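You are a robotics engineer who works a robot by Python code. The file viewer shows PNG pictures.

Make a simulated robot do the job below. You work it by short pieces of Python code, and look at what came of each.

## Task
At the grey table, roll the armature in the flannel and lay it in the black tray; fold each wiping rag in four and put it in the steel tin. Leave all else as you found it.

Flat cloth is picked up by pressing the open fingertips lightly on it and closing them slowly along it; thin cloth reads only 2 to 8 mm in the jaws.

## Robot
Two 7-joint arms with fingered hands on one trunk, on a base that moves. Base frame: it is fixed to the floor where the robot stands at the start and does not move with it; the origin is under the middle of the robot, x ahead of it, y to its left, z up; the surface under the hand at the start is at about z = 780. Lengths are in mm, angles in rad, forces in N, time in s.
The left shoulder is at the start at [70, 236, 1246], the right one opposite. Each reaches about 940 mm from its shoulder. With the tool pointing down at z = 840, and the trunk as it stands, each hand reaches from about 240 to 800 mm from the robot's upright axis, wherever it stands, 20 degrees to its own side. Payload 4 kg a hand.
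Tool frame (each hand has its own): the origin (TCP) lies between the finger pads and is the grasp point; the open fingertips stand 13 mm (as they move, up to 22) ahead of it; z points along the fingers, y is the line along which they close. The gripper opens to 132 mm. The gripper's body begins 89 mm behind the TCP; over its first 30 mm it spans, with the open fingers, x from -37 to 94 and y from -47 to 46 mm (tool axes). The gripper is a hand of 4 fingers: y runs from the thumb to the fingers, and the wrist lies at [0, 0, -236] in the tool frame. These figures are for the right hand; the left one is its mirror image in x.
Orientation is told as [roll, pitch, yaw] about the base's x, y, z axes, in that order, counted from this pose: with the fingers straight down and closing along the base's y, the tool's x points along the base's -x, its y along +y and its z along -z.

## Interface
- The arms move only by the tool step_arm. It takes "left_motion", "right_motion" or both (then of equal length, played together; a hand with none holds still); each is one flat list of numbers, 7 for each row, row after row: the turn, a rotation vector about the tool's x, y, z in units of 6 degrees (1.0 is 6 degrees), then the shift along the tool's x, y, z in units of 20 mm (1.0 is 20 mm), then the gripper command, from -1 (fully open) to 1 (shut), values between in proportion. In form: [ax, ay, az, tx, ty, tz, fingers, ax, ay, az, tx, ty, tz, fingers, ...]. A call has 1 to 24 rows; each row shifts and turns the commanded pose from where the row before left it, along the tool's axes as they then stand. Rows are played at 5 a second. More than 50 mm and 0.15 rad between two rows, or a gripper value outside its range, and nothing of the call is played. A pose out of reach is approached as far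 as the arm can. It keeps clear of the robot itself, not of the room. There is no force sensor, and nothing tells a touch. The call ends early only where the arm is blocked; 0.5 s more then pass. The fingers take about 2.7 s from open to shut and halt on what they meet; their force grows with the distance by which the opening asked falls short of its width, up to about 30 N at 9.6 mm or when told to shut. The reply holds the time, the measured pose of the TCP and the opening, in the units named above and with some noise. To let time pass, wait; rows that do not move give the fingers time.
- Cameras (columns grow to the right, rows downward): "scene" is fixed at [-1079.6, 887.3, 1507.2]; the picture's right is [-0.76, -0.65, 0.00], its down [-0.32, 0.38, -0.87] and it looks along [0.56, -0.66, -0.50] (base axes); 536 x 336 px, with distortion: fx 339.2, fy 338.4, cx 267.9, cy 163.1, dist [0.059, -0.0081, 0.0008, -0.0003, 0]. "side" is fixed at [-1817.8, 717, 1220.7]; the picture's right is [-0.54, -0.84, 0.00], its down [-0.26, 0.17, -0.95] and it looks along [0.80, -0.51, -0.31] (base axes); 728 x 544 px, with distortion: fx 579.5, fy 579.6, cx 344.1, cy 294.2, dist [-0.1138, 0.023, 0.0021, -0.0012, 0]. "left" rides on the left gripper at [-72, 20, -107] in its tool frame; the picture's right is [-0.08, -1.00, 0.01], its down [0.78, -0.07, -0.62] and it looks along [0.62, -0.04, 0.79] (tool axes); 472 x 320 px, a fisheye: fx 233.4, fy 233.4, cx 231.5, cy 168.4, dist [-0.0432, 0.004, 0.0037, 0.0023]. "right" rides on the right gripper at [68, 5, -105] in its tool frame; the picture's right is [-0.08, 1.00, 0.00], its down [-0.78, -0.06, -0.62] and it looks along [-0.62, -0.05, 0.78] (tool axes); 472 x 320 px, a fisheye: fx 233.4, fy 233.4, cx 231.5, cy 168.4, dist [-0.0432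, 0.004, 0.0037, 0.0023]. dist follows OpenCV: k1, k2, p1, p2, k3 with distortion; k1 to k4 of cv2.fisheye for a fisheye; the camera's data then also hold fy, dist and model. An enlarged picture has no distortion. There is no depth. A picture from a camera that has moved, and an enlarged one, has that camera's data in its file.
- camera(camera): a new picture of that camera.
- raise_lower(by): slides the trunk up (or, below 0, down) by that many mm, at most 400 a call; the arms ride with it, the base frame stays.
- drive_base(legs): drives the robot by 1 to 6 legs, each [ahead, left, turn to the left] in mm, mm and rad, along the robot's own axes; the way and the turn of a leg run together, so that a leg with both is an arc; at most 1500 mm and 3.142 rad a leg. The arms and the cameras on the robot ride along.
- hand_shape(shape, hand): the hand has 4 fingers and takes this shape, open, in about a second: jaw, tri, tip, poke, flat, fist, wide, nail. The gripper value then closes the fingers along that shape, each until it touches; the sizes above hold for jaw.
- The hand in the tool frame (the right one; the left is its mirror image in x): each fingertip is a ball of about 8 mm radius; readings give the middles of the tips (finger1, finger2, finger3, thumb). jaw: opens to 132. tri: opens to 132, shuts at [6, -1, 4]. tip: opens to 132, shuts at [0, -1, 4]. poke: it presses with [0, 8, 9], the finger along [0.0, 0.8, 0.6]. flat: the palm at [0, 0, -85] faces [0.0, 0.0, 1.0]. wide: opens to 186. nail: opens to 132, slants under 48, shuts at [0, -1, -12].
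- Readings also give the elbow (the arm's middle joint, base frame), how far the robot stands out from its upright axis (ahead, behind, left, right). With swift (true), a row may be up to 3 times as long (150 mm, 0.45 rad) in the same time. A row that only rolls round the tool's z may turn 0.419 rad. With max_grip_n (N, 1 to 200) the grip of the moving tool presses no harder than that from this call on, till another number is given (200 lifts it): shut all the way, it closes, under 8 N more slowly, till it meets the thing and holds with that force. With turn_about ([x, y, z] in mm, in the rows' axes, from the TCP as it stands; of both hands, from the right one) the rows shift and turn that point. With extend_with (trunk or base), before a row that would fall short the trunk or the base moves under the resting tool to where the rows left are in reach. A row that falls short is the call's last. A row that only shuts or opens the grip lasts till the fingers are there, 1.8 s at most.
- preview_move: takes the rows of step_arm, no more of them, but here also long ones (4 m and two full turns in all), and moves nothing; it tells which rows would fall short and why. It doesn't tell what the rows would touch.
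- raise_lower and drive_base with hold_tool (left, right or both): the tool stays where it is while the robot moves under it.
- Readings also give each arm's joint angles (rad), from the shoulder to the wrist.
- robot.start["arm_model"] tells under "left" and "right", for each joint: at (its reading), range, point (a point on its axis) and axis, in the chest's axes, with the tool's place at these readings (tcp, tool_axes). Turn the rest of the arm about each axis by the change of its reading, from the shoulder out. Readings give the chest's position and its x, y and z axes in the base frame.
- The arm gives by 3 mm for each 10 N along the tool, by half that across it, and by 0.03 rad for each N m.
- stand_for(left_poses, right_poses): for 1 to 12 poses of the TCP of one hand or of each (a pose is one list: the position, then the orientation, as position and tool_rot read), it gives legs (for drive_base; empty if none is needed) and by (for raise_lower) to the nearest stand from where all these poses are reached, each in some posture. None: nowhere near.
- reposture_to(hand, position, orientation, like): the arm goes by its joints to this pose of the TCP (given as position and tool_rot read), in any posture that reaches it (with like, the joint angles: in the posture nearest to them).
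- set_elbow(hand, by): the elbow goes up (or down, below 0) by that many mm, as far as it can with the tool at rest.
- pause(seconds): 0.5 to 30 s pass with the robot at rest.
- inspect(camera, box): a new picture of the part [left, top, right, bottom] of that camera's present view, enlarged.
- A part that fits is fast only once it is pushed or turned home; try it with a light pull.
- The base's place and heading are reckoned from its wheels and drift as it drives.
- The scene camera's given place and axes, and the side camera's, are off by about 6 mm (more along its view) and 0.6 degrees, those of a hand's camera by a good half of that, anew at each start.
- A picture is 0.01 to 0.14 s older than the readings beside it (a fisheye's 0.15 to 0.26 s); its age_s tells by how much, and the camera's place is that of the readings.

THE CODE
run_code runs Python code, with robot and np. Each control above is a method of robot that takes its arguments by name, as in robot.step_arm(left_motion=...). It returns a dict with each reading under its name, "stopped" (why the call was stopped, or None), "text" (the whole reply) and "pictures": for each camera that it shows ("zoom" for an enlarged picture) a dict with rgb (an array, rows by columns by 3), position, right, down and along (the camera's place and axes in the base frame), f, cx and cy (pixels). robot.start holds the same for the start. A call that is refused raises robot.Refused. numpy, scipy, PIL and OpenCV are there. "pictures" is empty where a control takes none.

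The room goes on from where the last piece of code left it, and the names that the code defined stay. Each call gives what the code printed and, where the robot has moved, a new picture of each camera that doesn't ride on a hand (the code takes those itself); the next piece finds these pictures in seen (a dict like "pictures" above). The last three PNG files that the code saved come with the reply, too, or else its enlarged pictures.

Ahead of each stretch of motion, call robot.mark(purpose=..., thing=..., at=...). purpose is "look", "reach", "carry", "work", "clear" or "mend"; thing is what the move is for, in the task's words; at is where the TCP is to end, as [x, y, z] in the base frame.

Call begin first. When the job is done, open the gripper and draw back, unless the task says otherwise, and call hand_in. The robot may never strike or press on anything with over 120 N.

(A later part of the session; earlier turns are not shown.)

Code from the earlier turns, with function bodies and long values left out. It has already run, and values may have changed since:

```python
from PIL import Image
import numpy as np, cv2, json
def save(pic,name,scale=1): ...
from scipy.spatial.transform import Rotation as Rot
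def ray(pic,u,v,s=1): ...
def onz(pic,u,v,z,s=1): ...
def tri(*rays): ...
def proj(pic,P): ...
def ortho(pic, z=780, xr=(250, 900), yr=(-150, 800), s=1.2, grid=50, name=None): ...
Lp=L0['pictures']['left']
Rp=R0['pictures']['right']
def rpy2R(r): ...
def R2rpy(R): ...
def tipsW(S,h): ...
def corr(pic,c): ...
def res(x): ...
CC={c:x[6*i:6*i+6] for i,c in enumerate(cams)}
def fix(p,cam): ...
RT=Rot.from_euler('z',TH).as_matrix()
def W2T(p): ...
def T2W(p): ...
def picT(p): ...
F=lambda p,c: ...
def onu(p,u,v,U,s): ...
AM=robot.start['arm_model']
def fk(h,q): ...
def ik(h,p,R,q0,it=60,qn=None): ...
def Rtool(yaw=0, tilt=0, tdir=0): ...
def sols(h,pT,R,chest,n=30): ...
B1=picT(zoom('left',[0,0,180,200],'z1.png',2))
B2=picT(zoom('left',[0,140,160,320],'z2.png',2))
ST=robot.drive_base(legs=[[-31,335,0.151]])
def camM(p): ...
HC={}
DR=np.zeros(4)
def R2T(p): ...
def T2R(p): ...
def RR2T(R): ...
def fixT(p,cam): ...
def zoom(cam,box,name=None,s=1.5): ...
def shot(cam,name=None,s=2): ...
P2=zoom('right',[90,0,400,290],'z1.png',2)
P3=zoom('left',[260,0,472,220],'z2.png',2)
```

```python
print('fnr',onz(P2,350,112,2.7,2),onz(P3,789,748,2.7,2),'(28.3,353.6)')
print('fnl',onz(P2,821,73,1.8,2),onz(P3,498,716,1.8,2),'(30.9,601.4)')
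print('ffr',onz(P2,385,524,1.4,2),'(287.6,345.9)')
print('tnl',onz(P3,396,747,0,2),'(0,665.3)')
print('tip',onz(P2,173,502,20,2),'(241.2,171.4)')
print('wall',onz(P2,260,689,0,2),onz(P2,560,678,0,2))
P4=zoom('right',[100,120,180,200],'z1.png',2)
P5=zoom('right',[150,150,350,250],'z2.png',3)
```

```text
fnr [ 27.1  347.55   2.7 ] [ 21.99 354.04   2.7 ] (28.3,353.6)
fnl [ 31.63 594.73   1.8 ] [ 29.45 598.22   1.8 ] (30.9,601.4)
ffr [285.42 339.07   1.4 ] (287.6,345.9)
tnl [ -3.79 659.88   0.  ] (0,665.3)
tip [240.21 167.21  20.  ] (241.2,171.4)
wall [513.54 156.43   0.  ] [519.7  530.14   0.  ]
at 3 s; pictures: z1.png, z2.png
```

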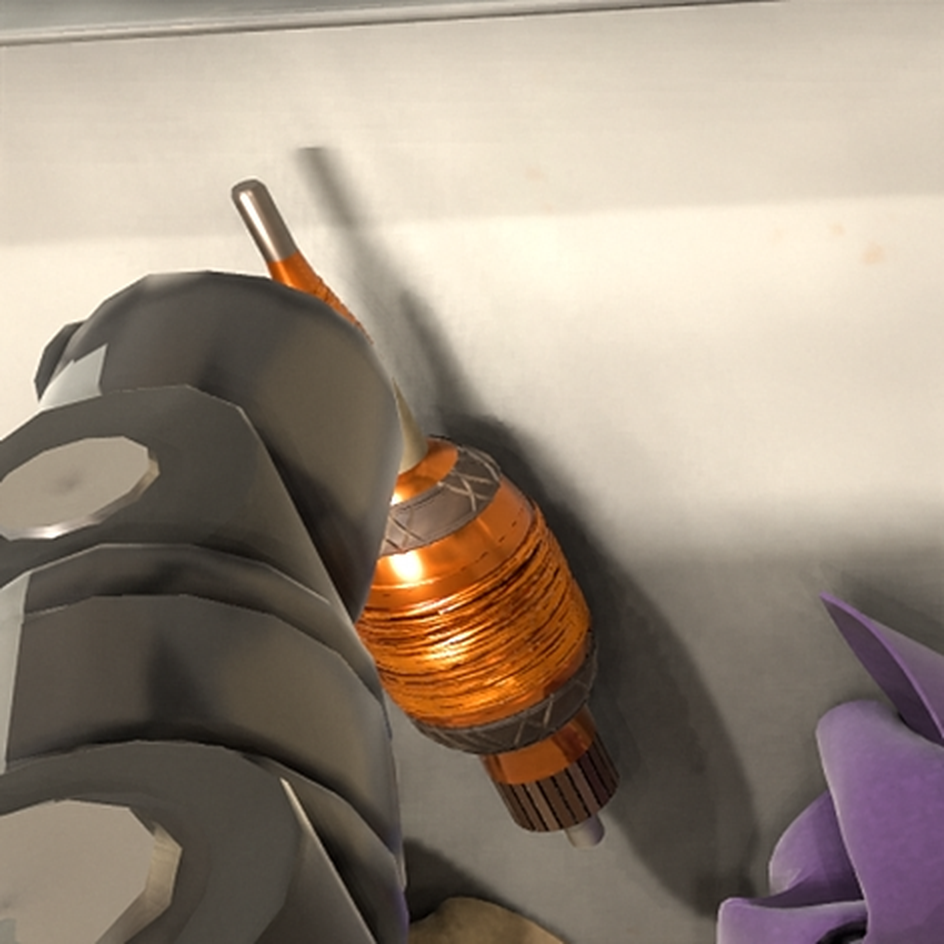

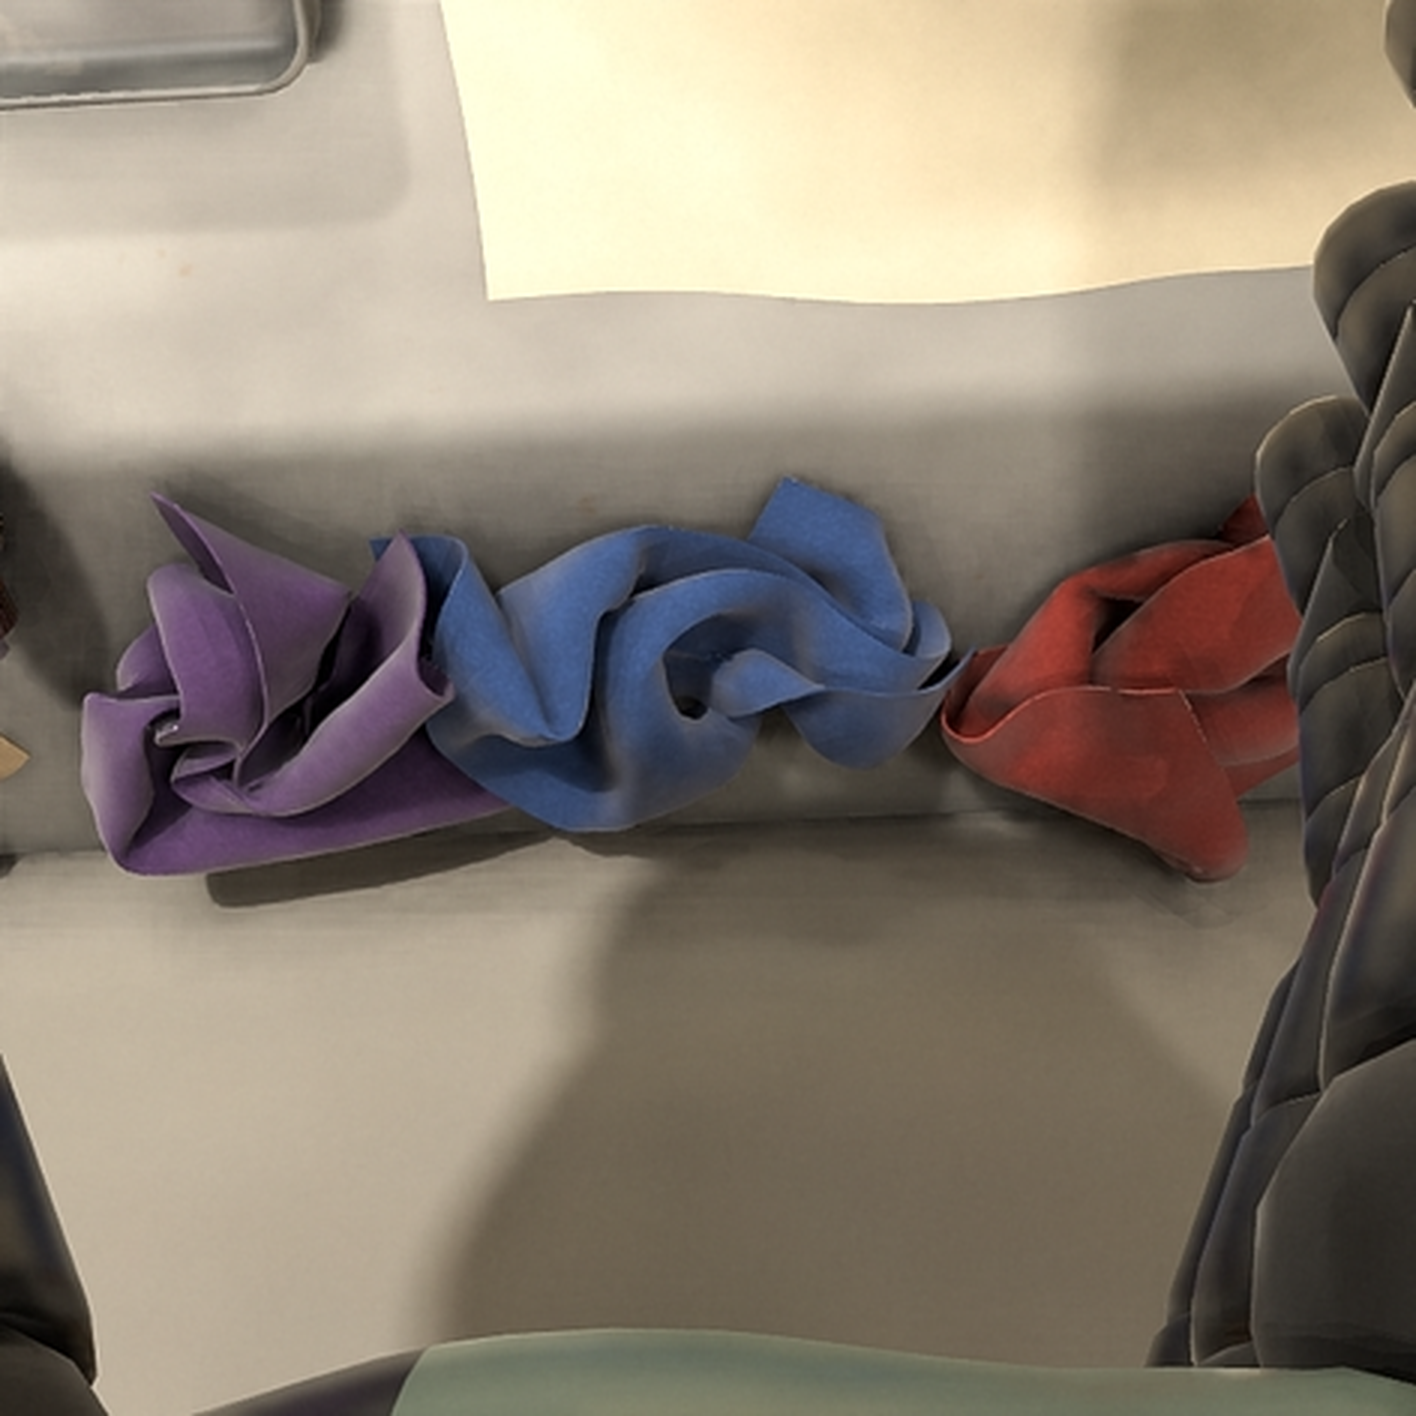

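```python
from scipy.interpolate import PchipInterpolator
DR[:]=[0,1.5,5.5,0]
H=('left','right')
def meas(h,st=None):
    st=st or ST
    return R2T(st[h+'_position']),RR2T(rpy2R(st[h+'_tool_rot']))
CMD={h:[*meas(h),132.] for h in H}
def chestT(st=None):
    st=st or ST
    return R2T(st['chest position']),RR2T(np.array(st['chest axes']).T)
BOX={'shelf':([270,-900,332],[520,720,351]),'tin':([274,205,350],[467,567,400]),'wall':([514,-900,-800],[900,2000,1500]),'table':([0,0,-25],[514,665,0]),'tray':([86,13,0],[218,316,24])}
def dbox(p,b):
    lo,hi=np.array(b[0]),np.array(b[1]); d=np.maximum(lo-p,p-hi)
    return np.linalg.norm(np.maximum(d,0))+min(d.max(),0)
def spheres(h,p,R,q,cp,cR):
    sx=1 if h=='right' else -1
    S=[('palm',p+R@[0,0,-115],46),('cam',p+R@[sx*72,8,-105],24),('neck',p+R@[0,0,-170],38),('wrist',p+R@[0,0,-236],48)]
    pts=fk(h,q)[2]@cR.T+cp
    S+=[('j5',pts[4],46)]+[('fore',pts[4]+(pts[3]-pts[4])*t,50) for t in(.25,.5,.75)]+[('elbow',pts[3],60)]
    return S
def plan(paths,v=35,w=0.13,ease=True):
    # paths: hand -> list of (p,R,opening[,speed]) ; None keeps the previous value
    K={}
    for h,ws in paths.items():
        ks=[tuple(CMD[h])+(v,)]
        for wp in ws:
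            wp=list(wp)+[None]*(4-len(wp))
            ks.append((np.array(wp[0],float) if wp[0] is not None else ks[-1][0],wp[1] if wp[1] is not None else ks[-1][1],wp[2] if wp[2] is not None else ks[-1][2],wp[3] or v))
        K[h]=ks
    n=len(next(iter(K.values()))); T=[0]
    for i in range(1,n):
        t=0.3
        for ks in K.values():
            t=max(t,np.linalg.norm(ks[i][0]-ks[i-1][0])/ks[i][3],Rot.from_matrix(ks[i][1]@ks[i-1][1].T).magnitude()/w,abs(ks[i][2]-ks[i-1][2])/12)
        T.append(T[-1]+t)
    T=np.array(T); N=int(np.ceil(T[-1]+(1.2 if ease else 0)))
    while True:
        if ease and N>=3:
            sp=np.ones(N); sp[0]=sp[-1]=0.45
        else: sp=np.ones(N)
        s=np.r_[0,np.cumsum(sp)]/sp.sum()*T[-1]; s[-1]=T[-1]; out={}; ok=True
        for h,ks in K.items():
            P=PchipInterpolator(T,np.array([k[0] for k in ks]))(s)
            Q=[Rot.from_matrix(k[1]).as_quat() for k in ks]
            for i in range(1,n):
                if Q[i]@Q[i-1]<0: Q[i]=-Q[i]
            Rs=Rot.from_quat(PchipInterpolator(T,np.array(Q))(s)).as_matrix()
            G=np.interp(s,T,[k[2] for k in ks]); out[h]=list(zip(P,Rs,G))
            if np.linalg.norm(np.diff(P,axis=0),axis=1).max()>49 or max(Rot.from_matrix(Rs[i].T@Rs[i+1]).magnitude() for i in range(N))>0.148: ok=False
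        if ok: return out
        N+=1
def torows(seq):
    rows=[]
    for (p0,R0,g0),(p1,R1,g1) in zip(seq[:-1],seq[1:]):
        rows.append(np.r_[Rot.from_matrix(R0.T@R1).as_rotvec()/np.radians(6),R0.T@(p1-p0)/20,np.clip(1-g1/66,-1,1)])
    return np.array(rows)
def check(pl,verbose=True):
    cp,cR=chestT(); allS={}
    for h in H:
        seq=pl.get(h) or [CMD[h]]*len(next(iter(pl.values())))
        q=np.array(ST[h+'_joint angles']); worst={}; emax=0; SS=[]; lo,hi=np.array(AM[h]['range']).T; mg=np.full(7,9.)
        for i,(p,R,g) in enumerate(seq):
            q,e=ik(h,cR.T@(p-cp),cR.T@R,q); emax=max(emax,e); S=spheres(h,p,R,q,cp,cR); SS.append(S); mg=np.minimum(mg,np.minimum(q-lo,hi-q))
            for nme,c,r in S:
                for b in BOX:
                    d=dbox(c,BOX[b])-r
                    if d<worst.get(b,(1e9,))[0]: worst[b]=(round(d),nme,i)
        allS[h]=SS
        if h in pl and verbose: print(h,'rows',len(seq)-1,'ikerr %.3f'%emax,{b:x for b,x in worst.items() if x[0]<60},'q',q,'margin',mg)
    d=min((np.linalg.norm(a[1]-b[1])-a[2]-b[2],a[0],b[0],i) for i,(A,B) in enumerate(zip(allS['left'],allS['right'])) for a in A for b in B)
    if verbose and d[0]<60: print('arm-arm',d)
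def ypr(R):
    z=R[:,2]; return 'z',z.round(2).tolist(),'y',R[:,1].round(2).tolist()
def report(hs=H):
    for h in hs:
        p,R=meas(h); print(h,'at',p.round(1),'err',(p-CMD[h][0]).round(1),'rot err %.3f'%Rot.from_matrix(R@CMD[h][1].T).magnitude(),'grip',ST[h+'_grip_width'],'q',ST[h+'_joint angles'])
def run(pl,quiet=False,**kw):
    global ST
    rows={h:torows(s) for h,s in pl.items()}; N=len(next(iter(rows.values()))); nc=int(np.ceil(N/24)); cuts=np.linspace(0,N,nc+1).round().astype(int)
    for a,b in zip(cuts[:-1],cuts[1:]):
        ST=robot.step_arm(**{h+'_motion':[float(x) for x in r[a:b].ravel()] for h,r in rows.items()},**kw)
        for h in pl: CMD[h]=list(pl[h][b])
        short=[l for l in ST['text'].split('\n') if ':' not in l or l.split(':')[0] not in robot.start]
        if ST['stopped'] or short: print('!!',ST['stopped'],short)
        if ST['stopped']:
            report(pl.keys())
            for h in pl: CMD[h][0],CMD[h][1]=meas(h)
            raise RuntimeError('stopped')
    if not quiet: report(pl.keys()); print('t',ST['time'])
def preview(pl):
    rows={h:torows(s) for h,s in pl.items()}
    if len(next(iter(rows.values())))>24: rows={h:torows([s[i] for i in np.linspace(0,len(s)-1,25).round().astype(int)]) for h,s in pl.items()}
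    r=robot.preview_move(**{h+'_motion':[float(x) for x in r.ravel()] for h,r in rows.items()}); print('\n'.join(l for l in r['text'].split('\n') if 'fingertips' not in l))
def grip(**kw):
    # one row that only works the fingers
    force=kw.pop('force',None)
    pl={h:[tuple(CMD[h]),(CMD[h][0],CMD[h][1],g)] for h,g in kw.items()}
    run(pl,**({'max_grip_n':force} if force else {}))
def mark(purpose,thing,p): robot.mark(purpose=purpose,thing=thing,at=[round(float(x),1) for x in T2R(p)])
P4=zoom('right',[100,120,180,200])
for n,uv in dict(tip=(245,187),bodystart=(412,470),bodyend=(525,725),commend=(563,805),end=(585,833),side=(598,660),side2=(550,535)).items(): print(n,onz(P4,*uv,21,2))
Ra=Rtool(4,31,4)
pg=np.array([338,180,27.])
pl=plan({'right':[((175,250,190),Rtool(4,22,4),100),(pg-70*Ra[:,2],Ra,72)]})
check(pl); 
```

```text
tip [241.84 173.15  21.  ]
bodystart [298.84 179.88  21.  ]
bodyend [360.02 179.85  21.  ]
commend [381.74 180.36  21.  ]
end [389.8  182.31  21.  ]
side [344.79 199.24  21.  ]
side2 [314.88 199.74  21.  ]
right rows 11 ikerr 0.000 {'shelf': (51, 'wrist', 11)} q [ 1.62  0.65 -2.01  1.51 -0.78 -0.32  0.75] margin [1.08 0.57 0.56 0.57 0.02 1.64 1.71]
at 3 s; pictures: 029_zoom.png
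```

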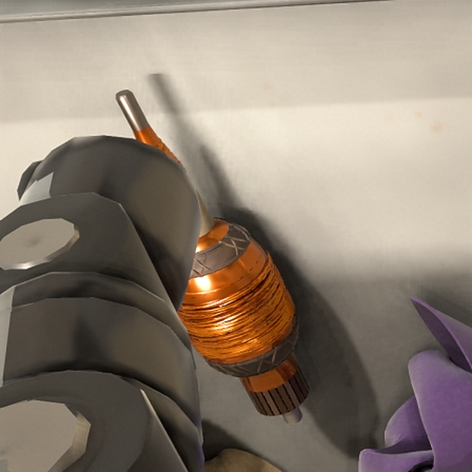

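```python
pg=np.array([330,179.5,27.])
pl=plan({'right':[((175,250,190),Rtool(4,22,4),100),(pg-60*Ra[:,2],Ra,72)]})
mark('reach','armature',pg)
run(pl)
P1=shot('right','r.png'); P2=zoom('right',[130,50,350,270],'z1.png',2)
print(proj(P2,[[329,179.5,21],[241,172,20],[391,182,21]])*2, ST['right_fingertips'], W2T(ST['right_elbow']), W2T(ST['chest position']))
```

```text
!! None ["right joints allow a turn about the tool's z of: [5.76, -4.014]"]
right at [298.2 176.4  77.9] err [-0.9 -0.9 -0.5] rot err 0.004 grip 75.3 q [1.717, 0.609, -2.185, 1.55, -0.691, -0.286, 0.843]
t 5.6
[[ 427.35  274.09]
 [ 362.59 -219.25]
 [ 435.79  411.14]] [[22.8, 44.9, 4.6], [0.3, 45.2, 4.7], [-23.4, 44.5, 4.8], [0.7, -48.3, 3.8]] [-34.15 -20.09 492.  ] [-399.18  393.96  466.3 ]
at 6 s; pictures: scene, side, r.png, z1.png
```

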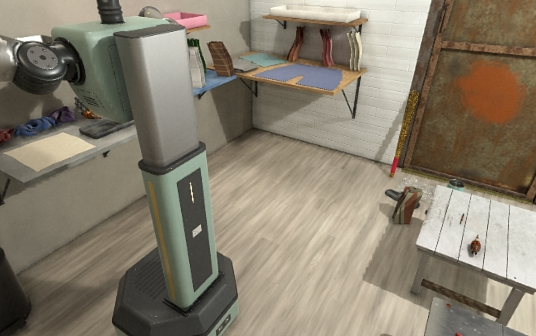

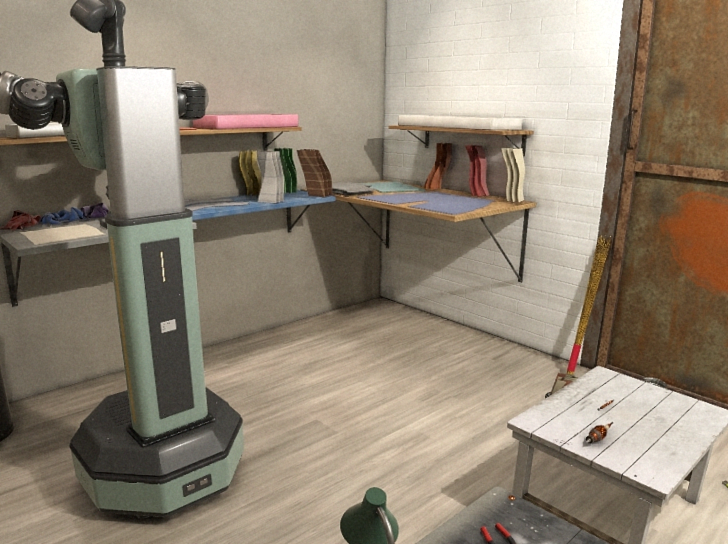

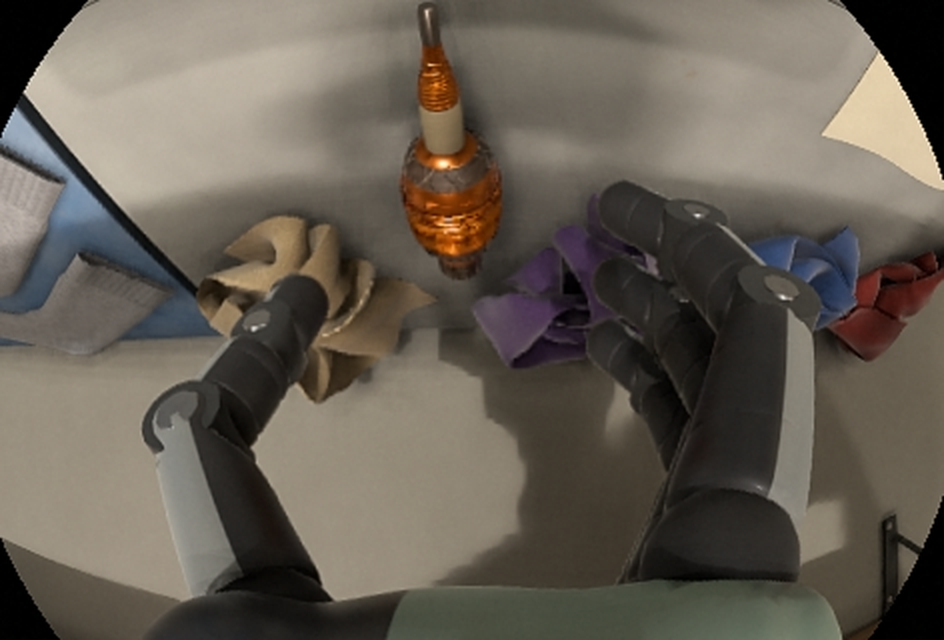

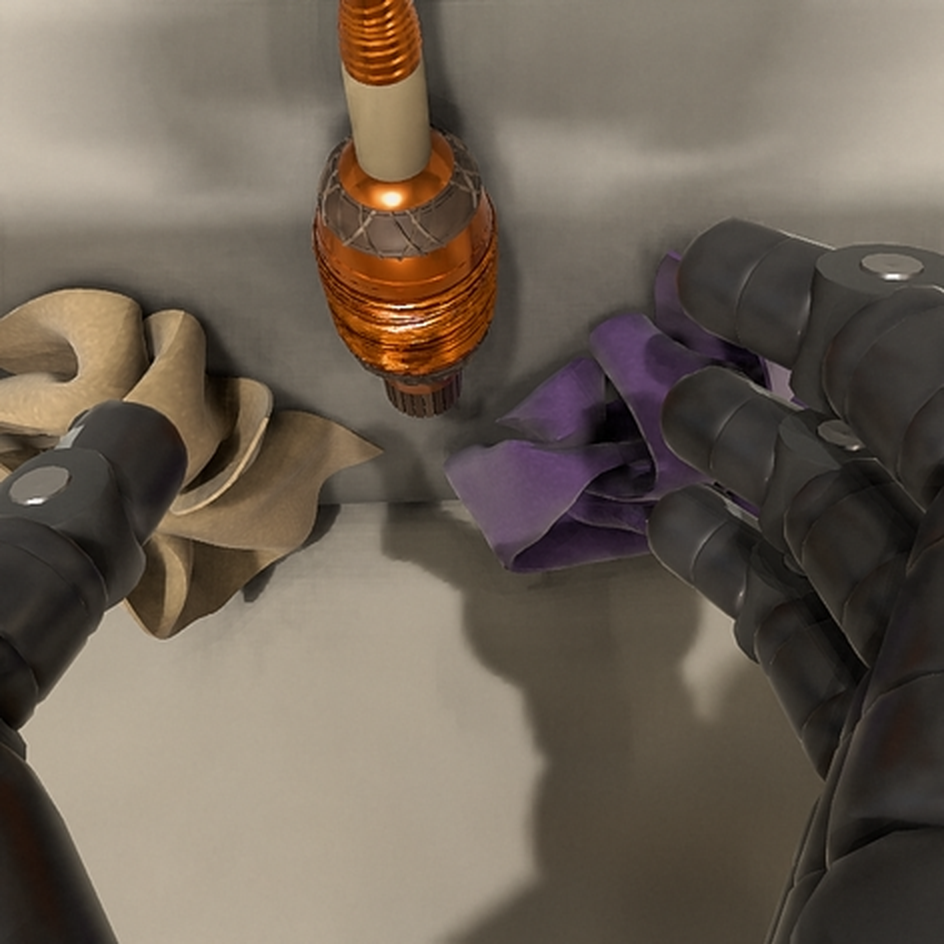

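```python
print(onz(P2,405,265,21,2), onz(P1,428,6,20,2), onz(P2,420,400,21,2))
TAN0=zoom('right',[85,90,235,220]); PUR0=zoom('right',[220,85,330,195])
_run=run
def run(pl,quiet=False,**kw):
    global ST
    rows={h:torows(s) for h,s in pl.items()}; N=len(next(iter(rows.values()))); nc=int(np.ceil(N/24)); cuts=np.linspace(0,N,nc+1).round().astype(int)
    for a,b in zip(cuts[:-1],cuts[1:]):
        ST=robot.step_arm(**{h+'_motion':[float(x) for x in r[a:b].ravel()] for h,r in rows.items()},**kw)
        for h in pl: CMD[h]=list(pl[h][b])
        short=[l for l in ST['text'].split('\n') if (':' not in l or l.split(':')[0] not in robot.start) and 'joints allow a turn' not in l]
        if ST['stopped'] or short: print('!!',ST['stopped'],short)
        if ST['stopped']:
            report(pl.keys())
            for h in pl: CMD[h][0],CMD[h][1]=meas(h)
            raise RuntimeError('stopped')
    if not quiet: report(pl.keys()); print('t',ST['time'])
pg=np.array([330,177.5,27.])
pl=plan({'right':[(pg,Ra,58)]},v=18); check(pl)
run(pl)
grip(right=0,force=15)
P1=shot('right','r.png'); print(ST['right_fingertips'])
```

```text
[325.58 174.65  21.  ] [242.45 170.41  20.  ] [383.91 177.37  21.  ]
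right rows 5 ikerr 0.000 {'shelf': (49, 'j5', 5), 'table': (56, 'cam', 5), 'tray': (32, 'cam', 5)} q [ 1.59  0.5  -2.2   1.31 -0.59 -0.22  0.77] margin [1.26 0.9  0.36 0.98 0.78 1.73 2.16]
right at [329.5 176.9  27.7] err [-0.5 -0.6  0.7] rot err 0.004 grip 57.3 q [1.562, 0.534, -2.135, 1.326, -0.62, -0.255, 0.737]
t 7.6
right at [329.4 177.1  27.6] err [-0.6 -0.4  0.6] rot err 0.004 grip 30.6 q [1.562, 0.534, -2.135, 1.326, -0.62, -0.255, 0.737]
t 9.3
[[23.4, 21.1, 6.5], [0.5, 24.0, 5.4], [-22.8, 16.1, 4.8], [-0.2, -29.1, 3.8]]
at 9 s; pictures: scene, side, r.png
```

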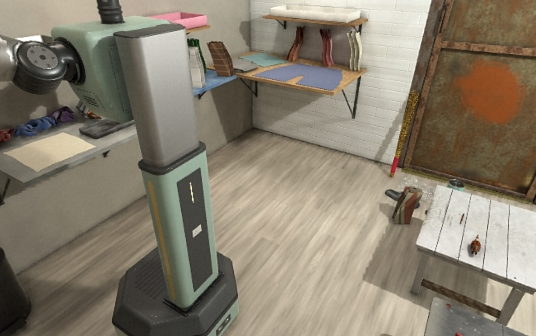

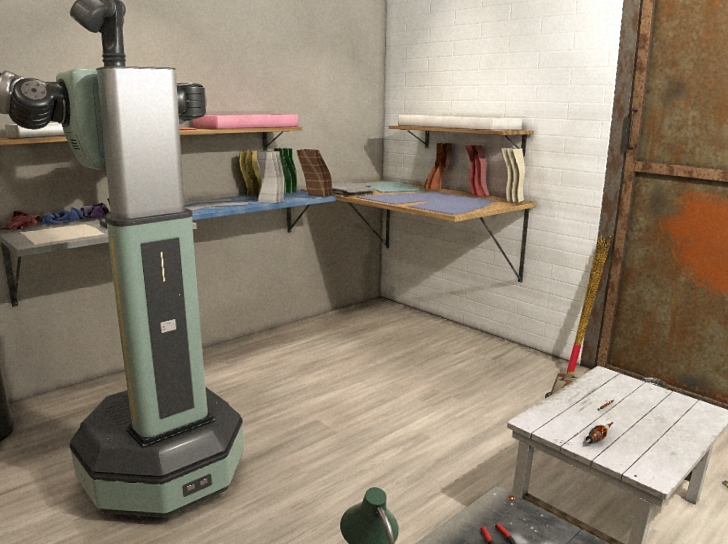

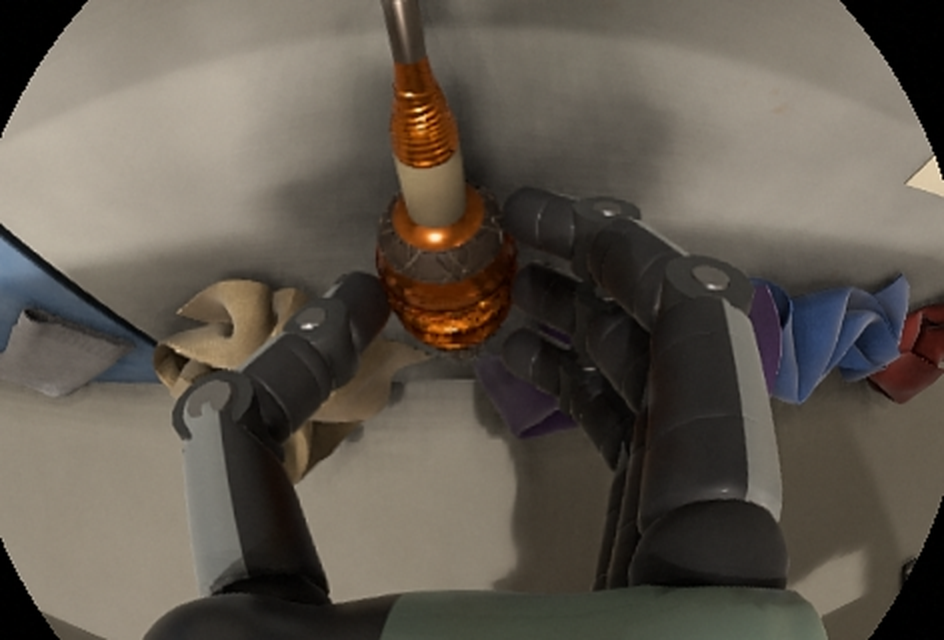

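```python
Rb=Rtool(90,31,90); RL=Rtool(90,8,-90)
pl=plan({'right':[((318,180,55),Ra,0,16),((262,270,78),Rtool(30,31,30),0),((185,420,72),Rtool(72,31,72),0),((147,489,52),Rb,0,25)],
         'left':[((52,835,152),Rtool(8,0),122),((52,770,148),Rtool(36,3,-90),95),((54,660,125),Rtool(74,6,-90),65),((55,600,95),RL,50)]},v=32)
check(pl)
mark('carry','armature',(147,489,30))
run(pl)
P1=shot('right','r.png'); P2=shot('left','l.png'); P3=zoom('side',[10,180,120,262],'z1.png',1.3)
```

```text
left rows 17 ikerr 0.001 {} q [-1.13  2.44  0.74  2.05 -0.82  0.12 -0.33] margin [0.02 0.13 1.8  0.44 0.47 1.7  0.52]
right rows 17 ikerr 0.001 {'shelf': (47, 'j5', 1), 'table': (56, 'cam', 0), 'tray': (32, 'cam', 0)} q [ 1.65  0.19 -2.2   1.47 -0.43  0.26 -0.16] margin [1.27 0.59 0.37 0.87 0.79 1.73 2.23]
right at [146.2 488.6  52.9] err [-0.8 -0.4  0.9] rot err 0.004 grip 0.0 q [1.644, 0.202, -2.183, 1.487, -0.443, 0.239, -0.176]
left at [ 54.1 599.5  95.2] err [-0.9 -0.5  0.2] rot err 0.005 grip 50.1 q [-1.136, 2.429, 0.763, 2.068, -0.843, 0.096, -0.326]
t 13.8
at 14 s; pictures: scene, side, r.png, l.png, z1.png
```

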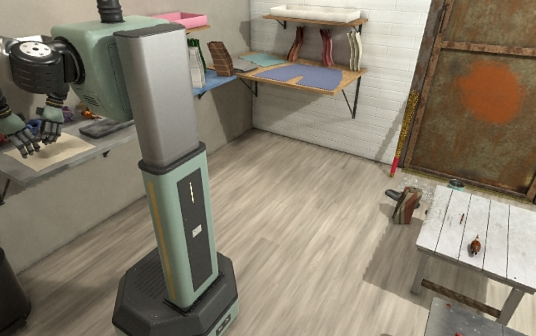

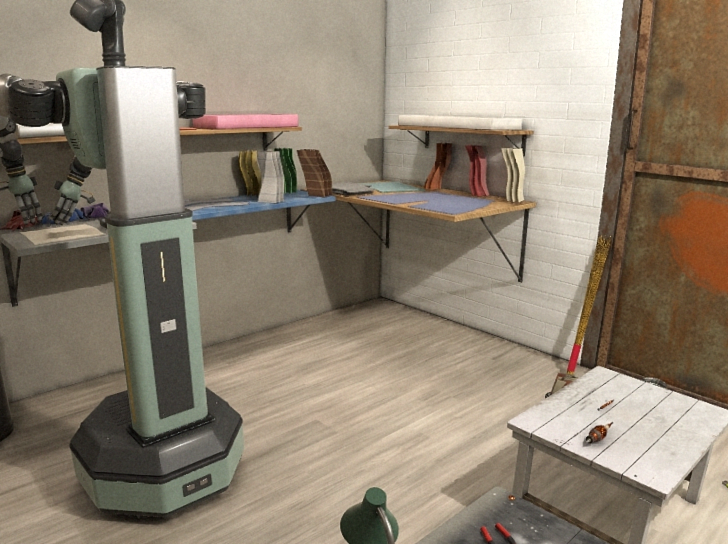

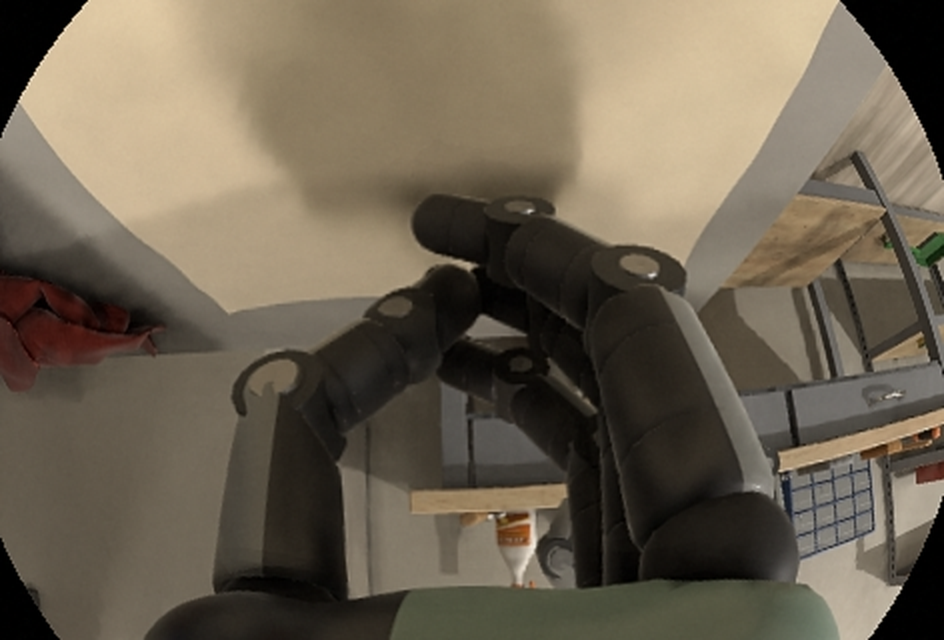

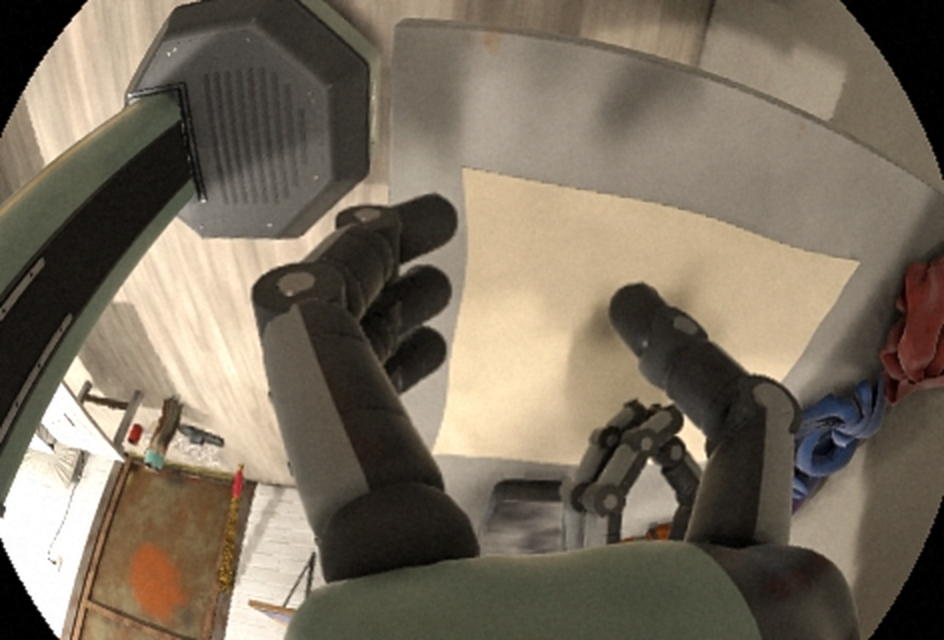

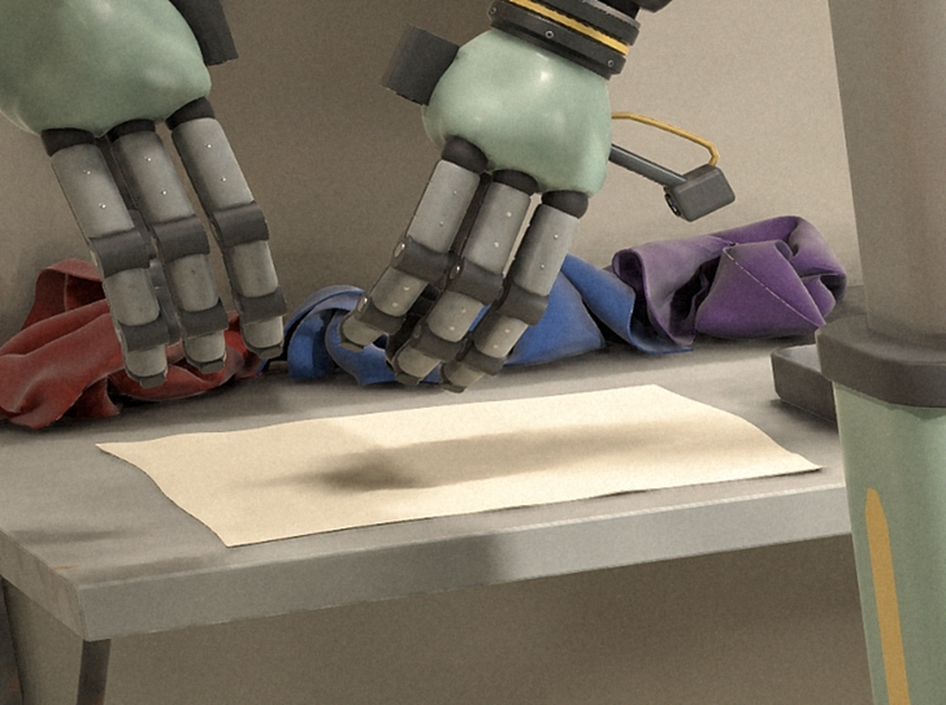

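```python
P2=zoom('left',[270,225,400,300],'z1.png',2); P3=zoom('right',[0,0,160,170],'z2.png',2); P4=zoom('scene',[60,95,120,135],'z3.png',2)
print(ST['right_fingertips'])
```

```text
[[23.3, -3.9, 1.9], [0.2, 8.1, 6.3], [-23.1, -4.0, 2.1], [0.3, -3.8, 2.1]]
at 14 s; pictures: z1.png, z2.png, z3.png
```

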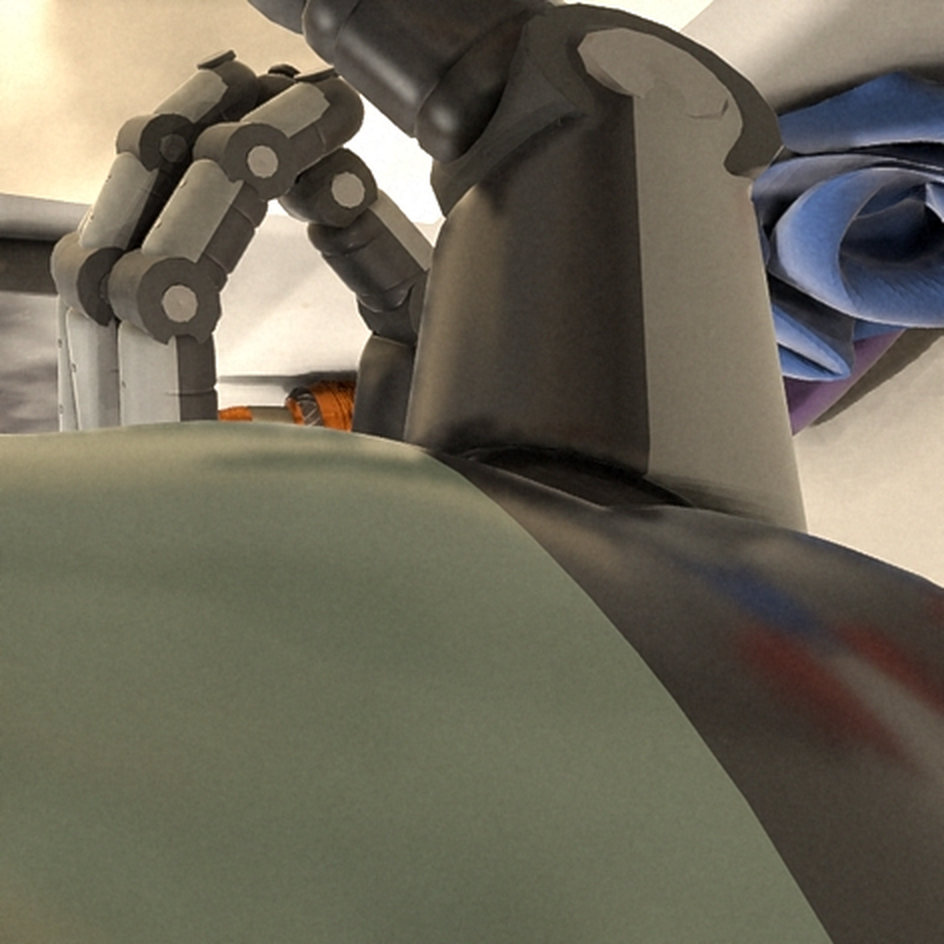

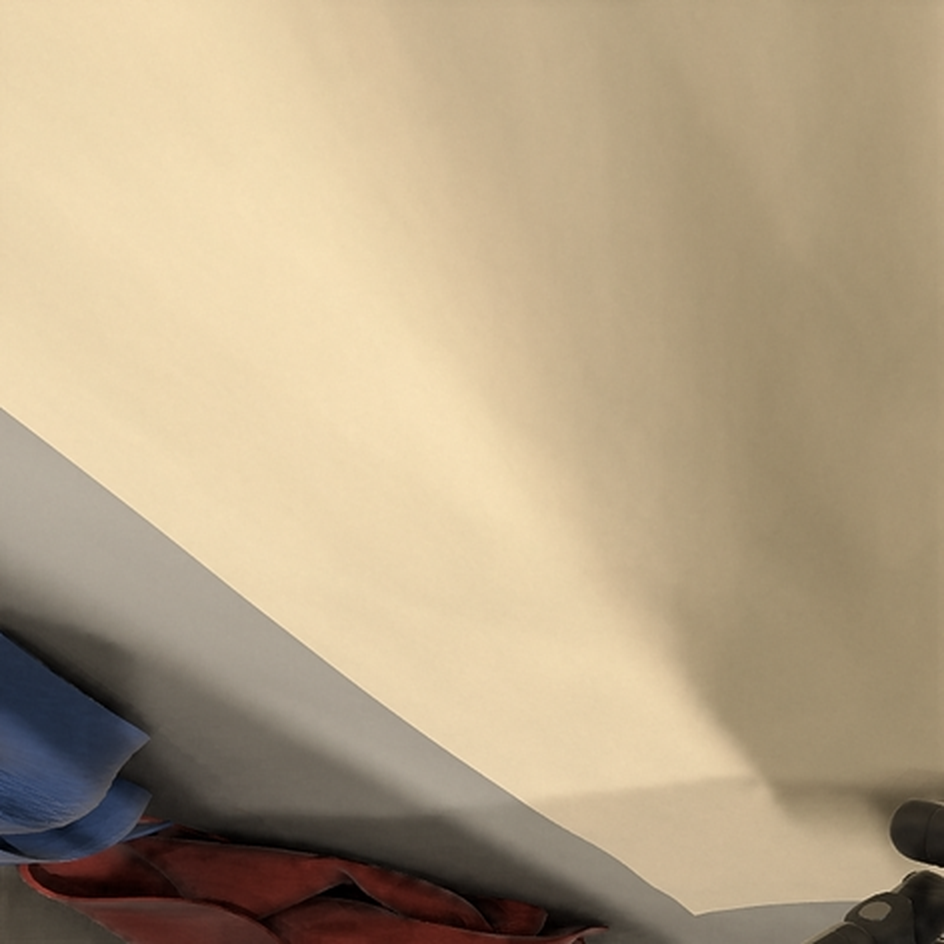

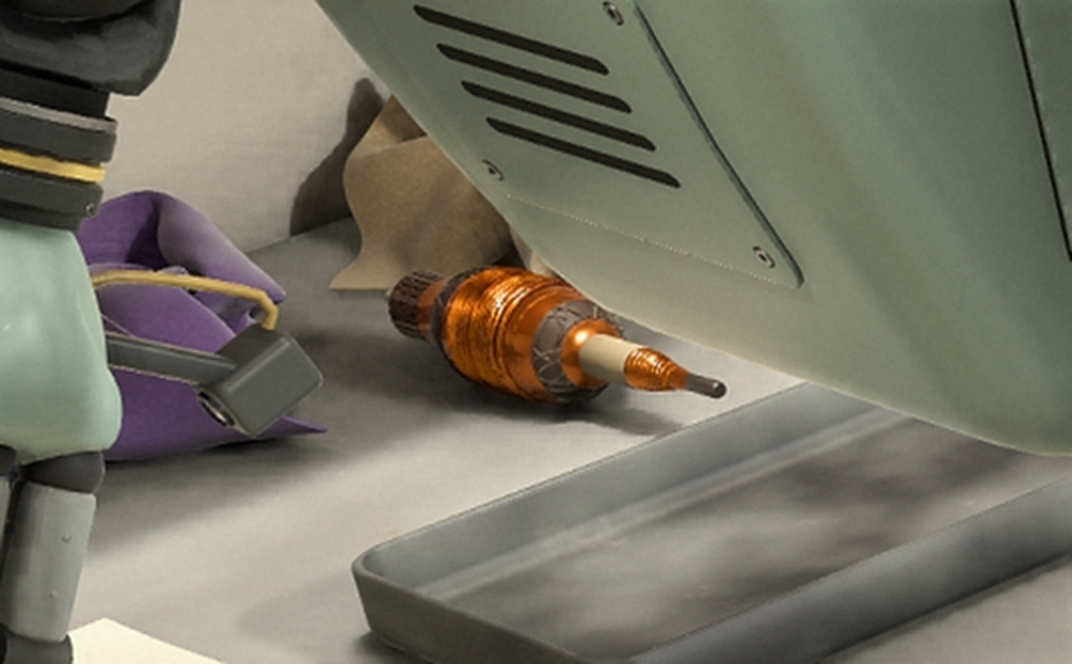

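```python
def tipsT(h,st=None):
    st=st or ST; p,R=meas(h,st); return p+np.array(st[h+'_fingertips'])@R.T
def overlay(pic,pts,name,s=1.5,r=8,col=(0,255,0)):
    im=np.ascontiguousarray(np.array(Image.fromarray(pic['rgb']).resize((int(pic['rgb'].shape[1]*s),int(pic['rgb'].shape[0]*s)),Image.LANCZOS)))
    for p in np.atleast_2d(pts):
        uv=(proj(pic,p)+0.5)*s-0.5; rr=r*pic['f']*s/((p-pic['position'])@pic['along'])
        cv2.circle(im,(int(round(uv[0])),int(round(uv[1]))),max(2,int(round(rr))),col,1)
    Image.fromarray(im).save(name)
pts=np.vstack([tipsT('left'),tipsT('right')])
S1=zoom('side',[10,200,90,250]); overlay(S1,pts,'z1.png',1.6)
S2=zoom('scene',[5,125,65,165]); overlay(S2,pts,'z2.png',2)
for uv in [(720,390),(590,352),(500,335),(405,302)]: print(onz(P4,*uv,20,2))
print(pts)
```

```text
[240.76 172.    20.  ]
[300.96 175.38  20.  ]
[336.86 182.31  20.  ]
[386.57 182.36  20.  ]
[[ 21.77 621.44  87.1 ]
 [ 20.89 599.75  90.07]
 [ 20.91 576.96  93.19]
 [ 88.49 599.18  92.07]
 [150.12 469.59  39.31]
 [138.04 491.63  47.39]
 [150.08 509.51  62.95]
 [149.95 489.43  50.94]]
at 14 s; pictures: z1.png, z2.png
```

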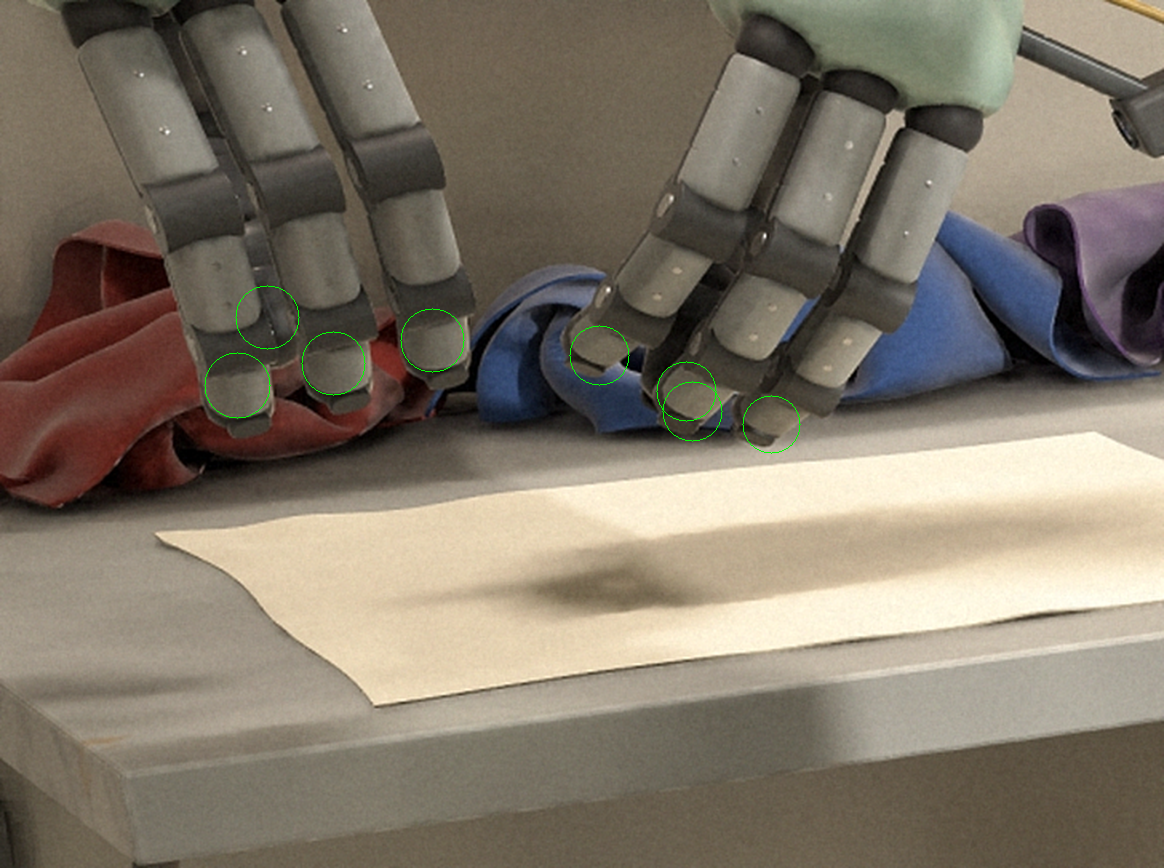

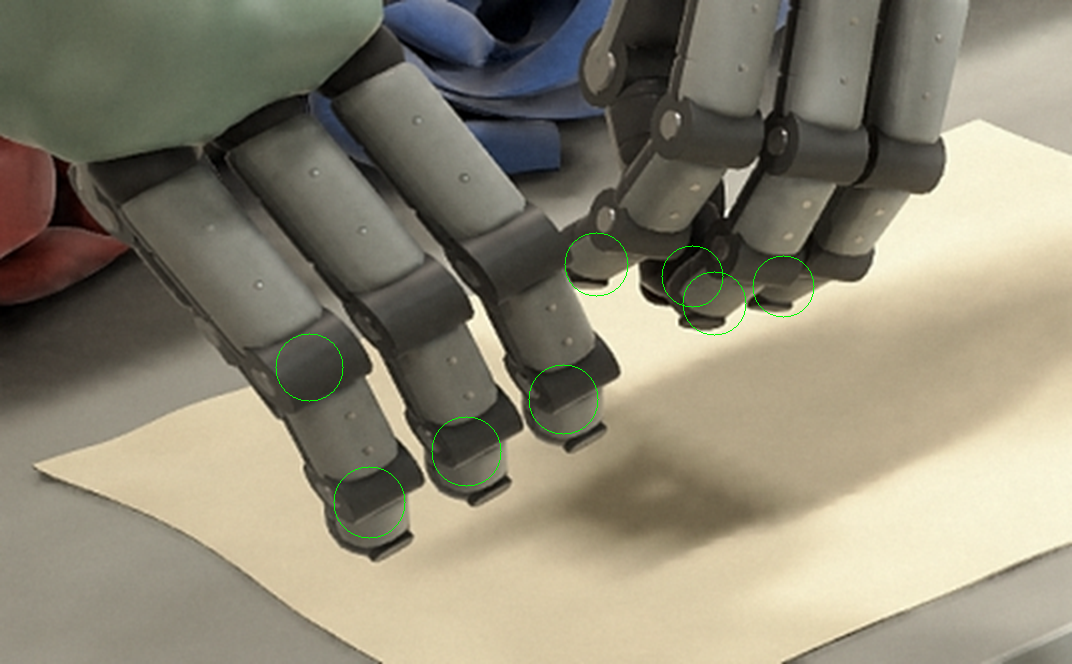

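```python
Ra=Rtool(4,26,4); pg=np.array([329,177,19.])
pl=plan({'right':[((185,420,80),Rtool(72,31,72),22),((250,265,88),Rtool(26,30,26),55),((295,177,72),Rtool(4,29,4),62),(pg+[-6,0,14],Ra,60,16),(pg,Ra,58,8)]},v=36)
check(pl)
mark('mend','armature',pg)
run(pl); print(ST['right_fingertips'])
P1=shot('right','r.png'); S2=zoom('scene',[70,95,120,128]); overlay(S2,tipsT('right'),'z2.png',2)
```

```text
right rows 19 ikerr 0.001 {'shelf': (31, 'j5', 19), 'tin': (52, 'j5', 17), 'table': (58, 'cam', 19), 'tray': (34, 'cam', 19)} q [ 1.54  0.47 -2.13  1.2  -0.69 -0.13  0.73] margin [1.26 0.59 0.38 0.81 0.72 1.73 2.2 ]
right at [328.1 175.7  21.1] err [-0.9 -1.3  2.1] rot err 0.003 grip 57.0 q [1.562, 0.485, -2.136, 1.232, -0.686, -0.134, 0.737]
t 17.9
[[23.1, 36.1, 5.5], [-0.2, 37.3, 4.5], [-22.2, 37.1, 5.5], [0.0, -38.1, 4.5]]
at 18 s; pictures: scene, side, r.png, z2.png
```

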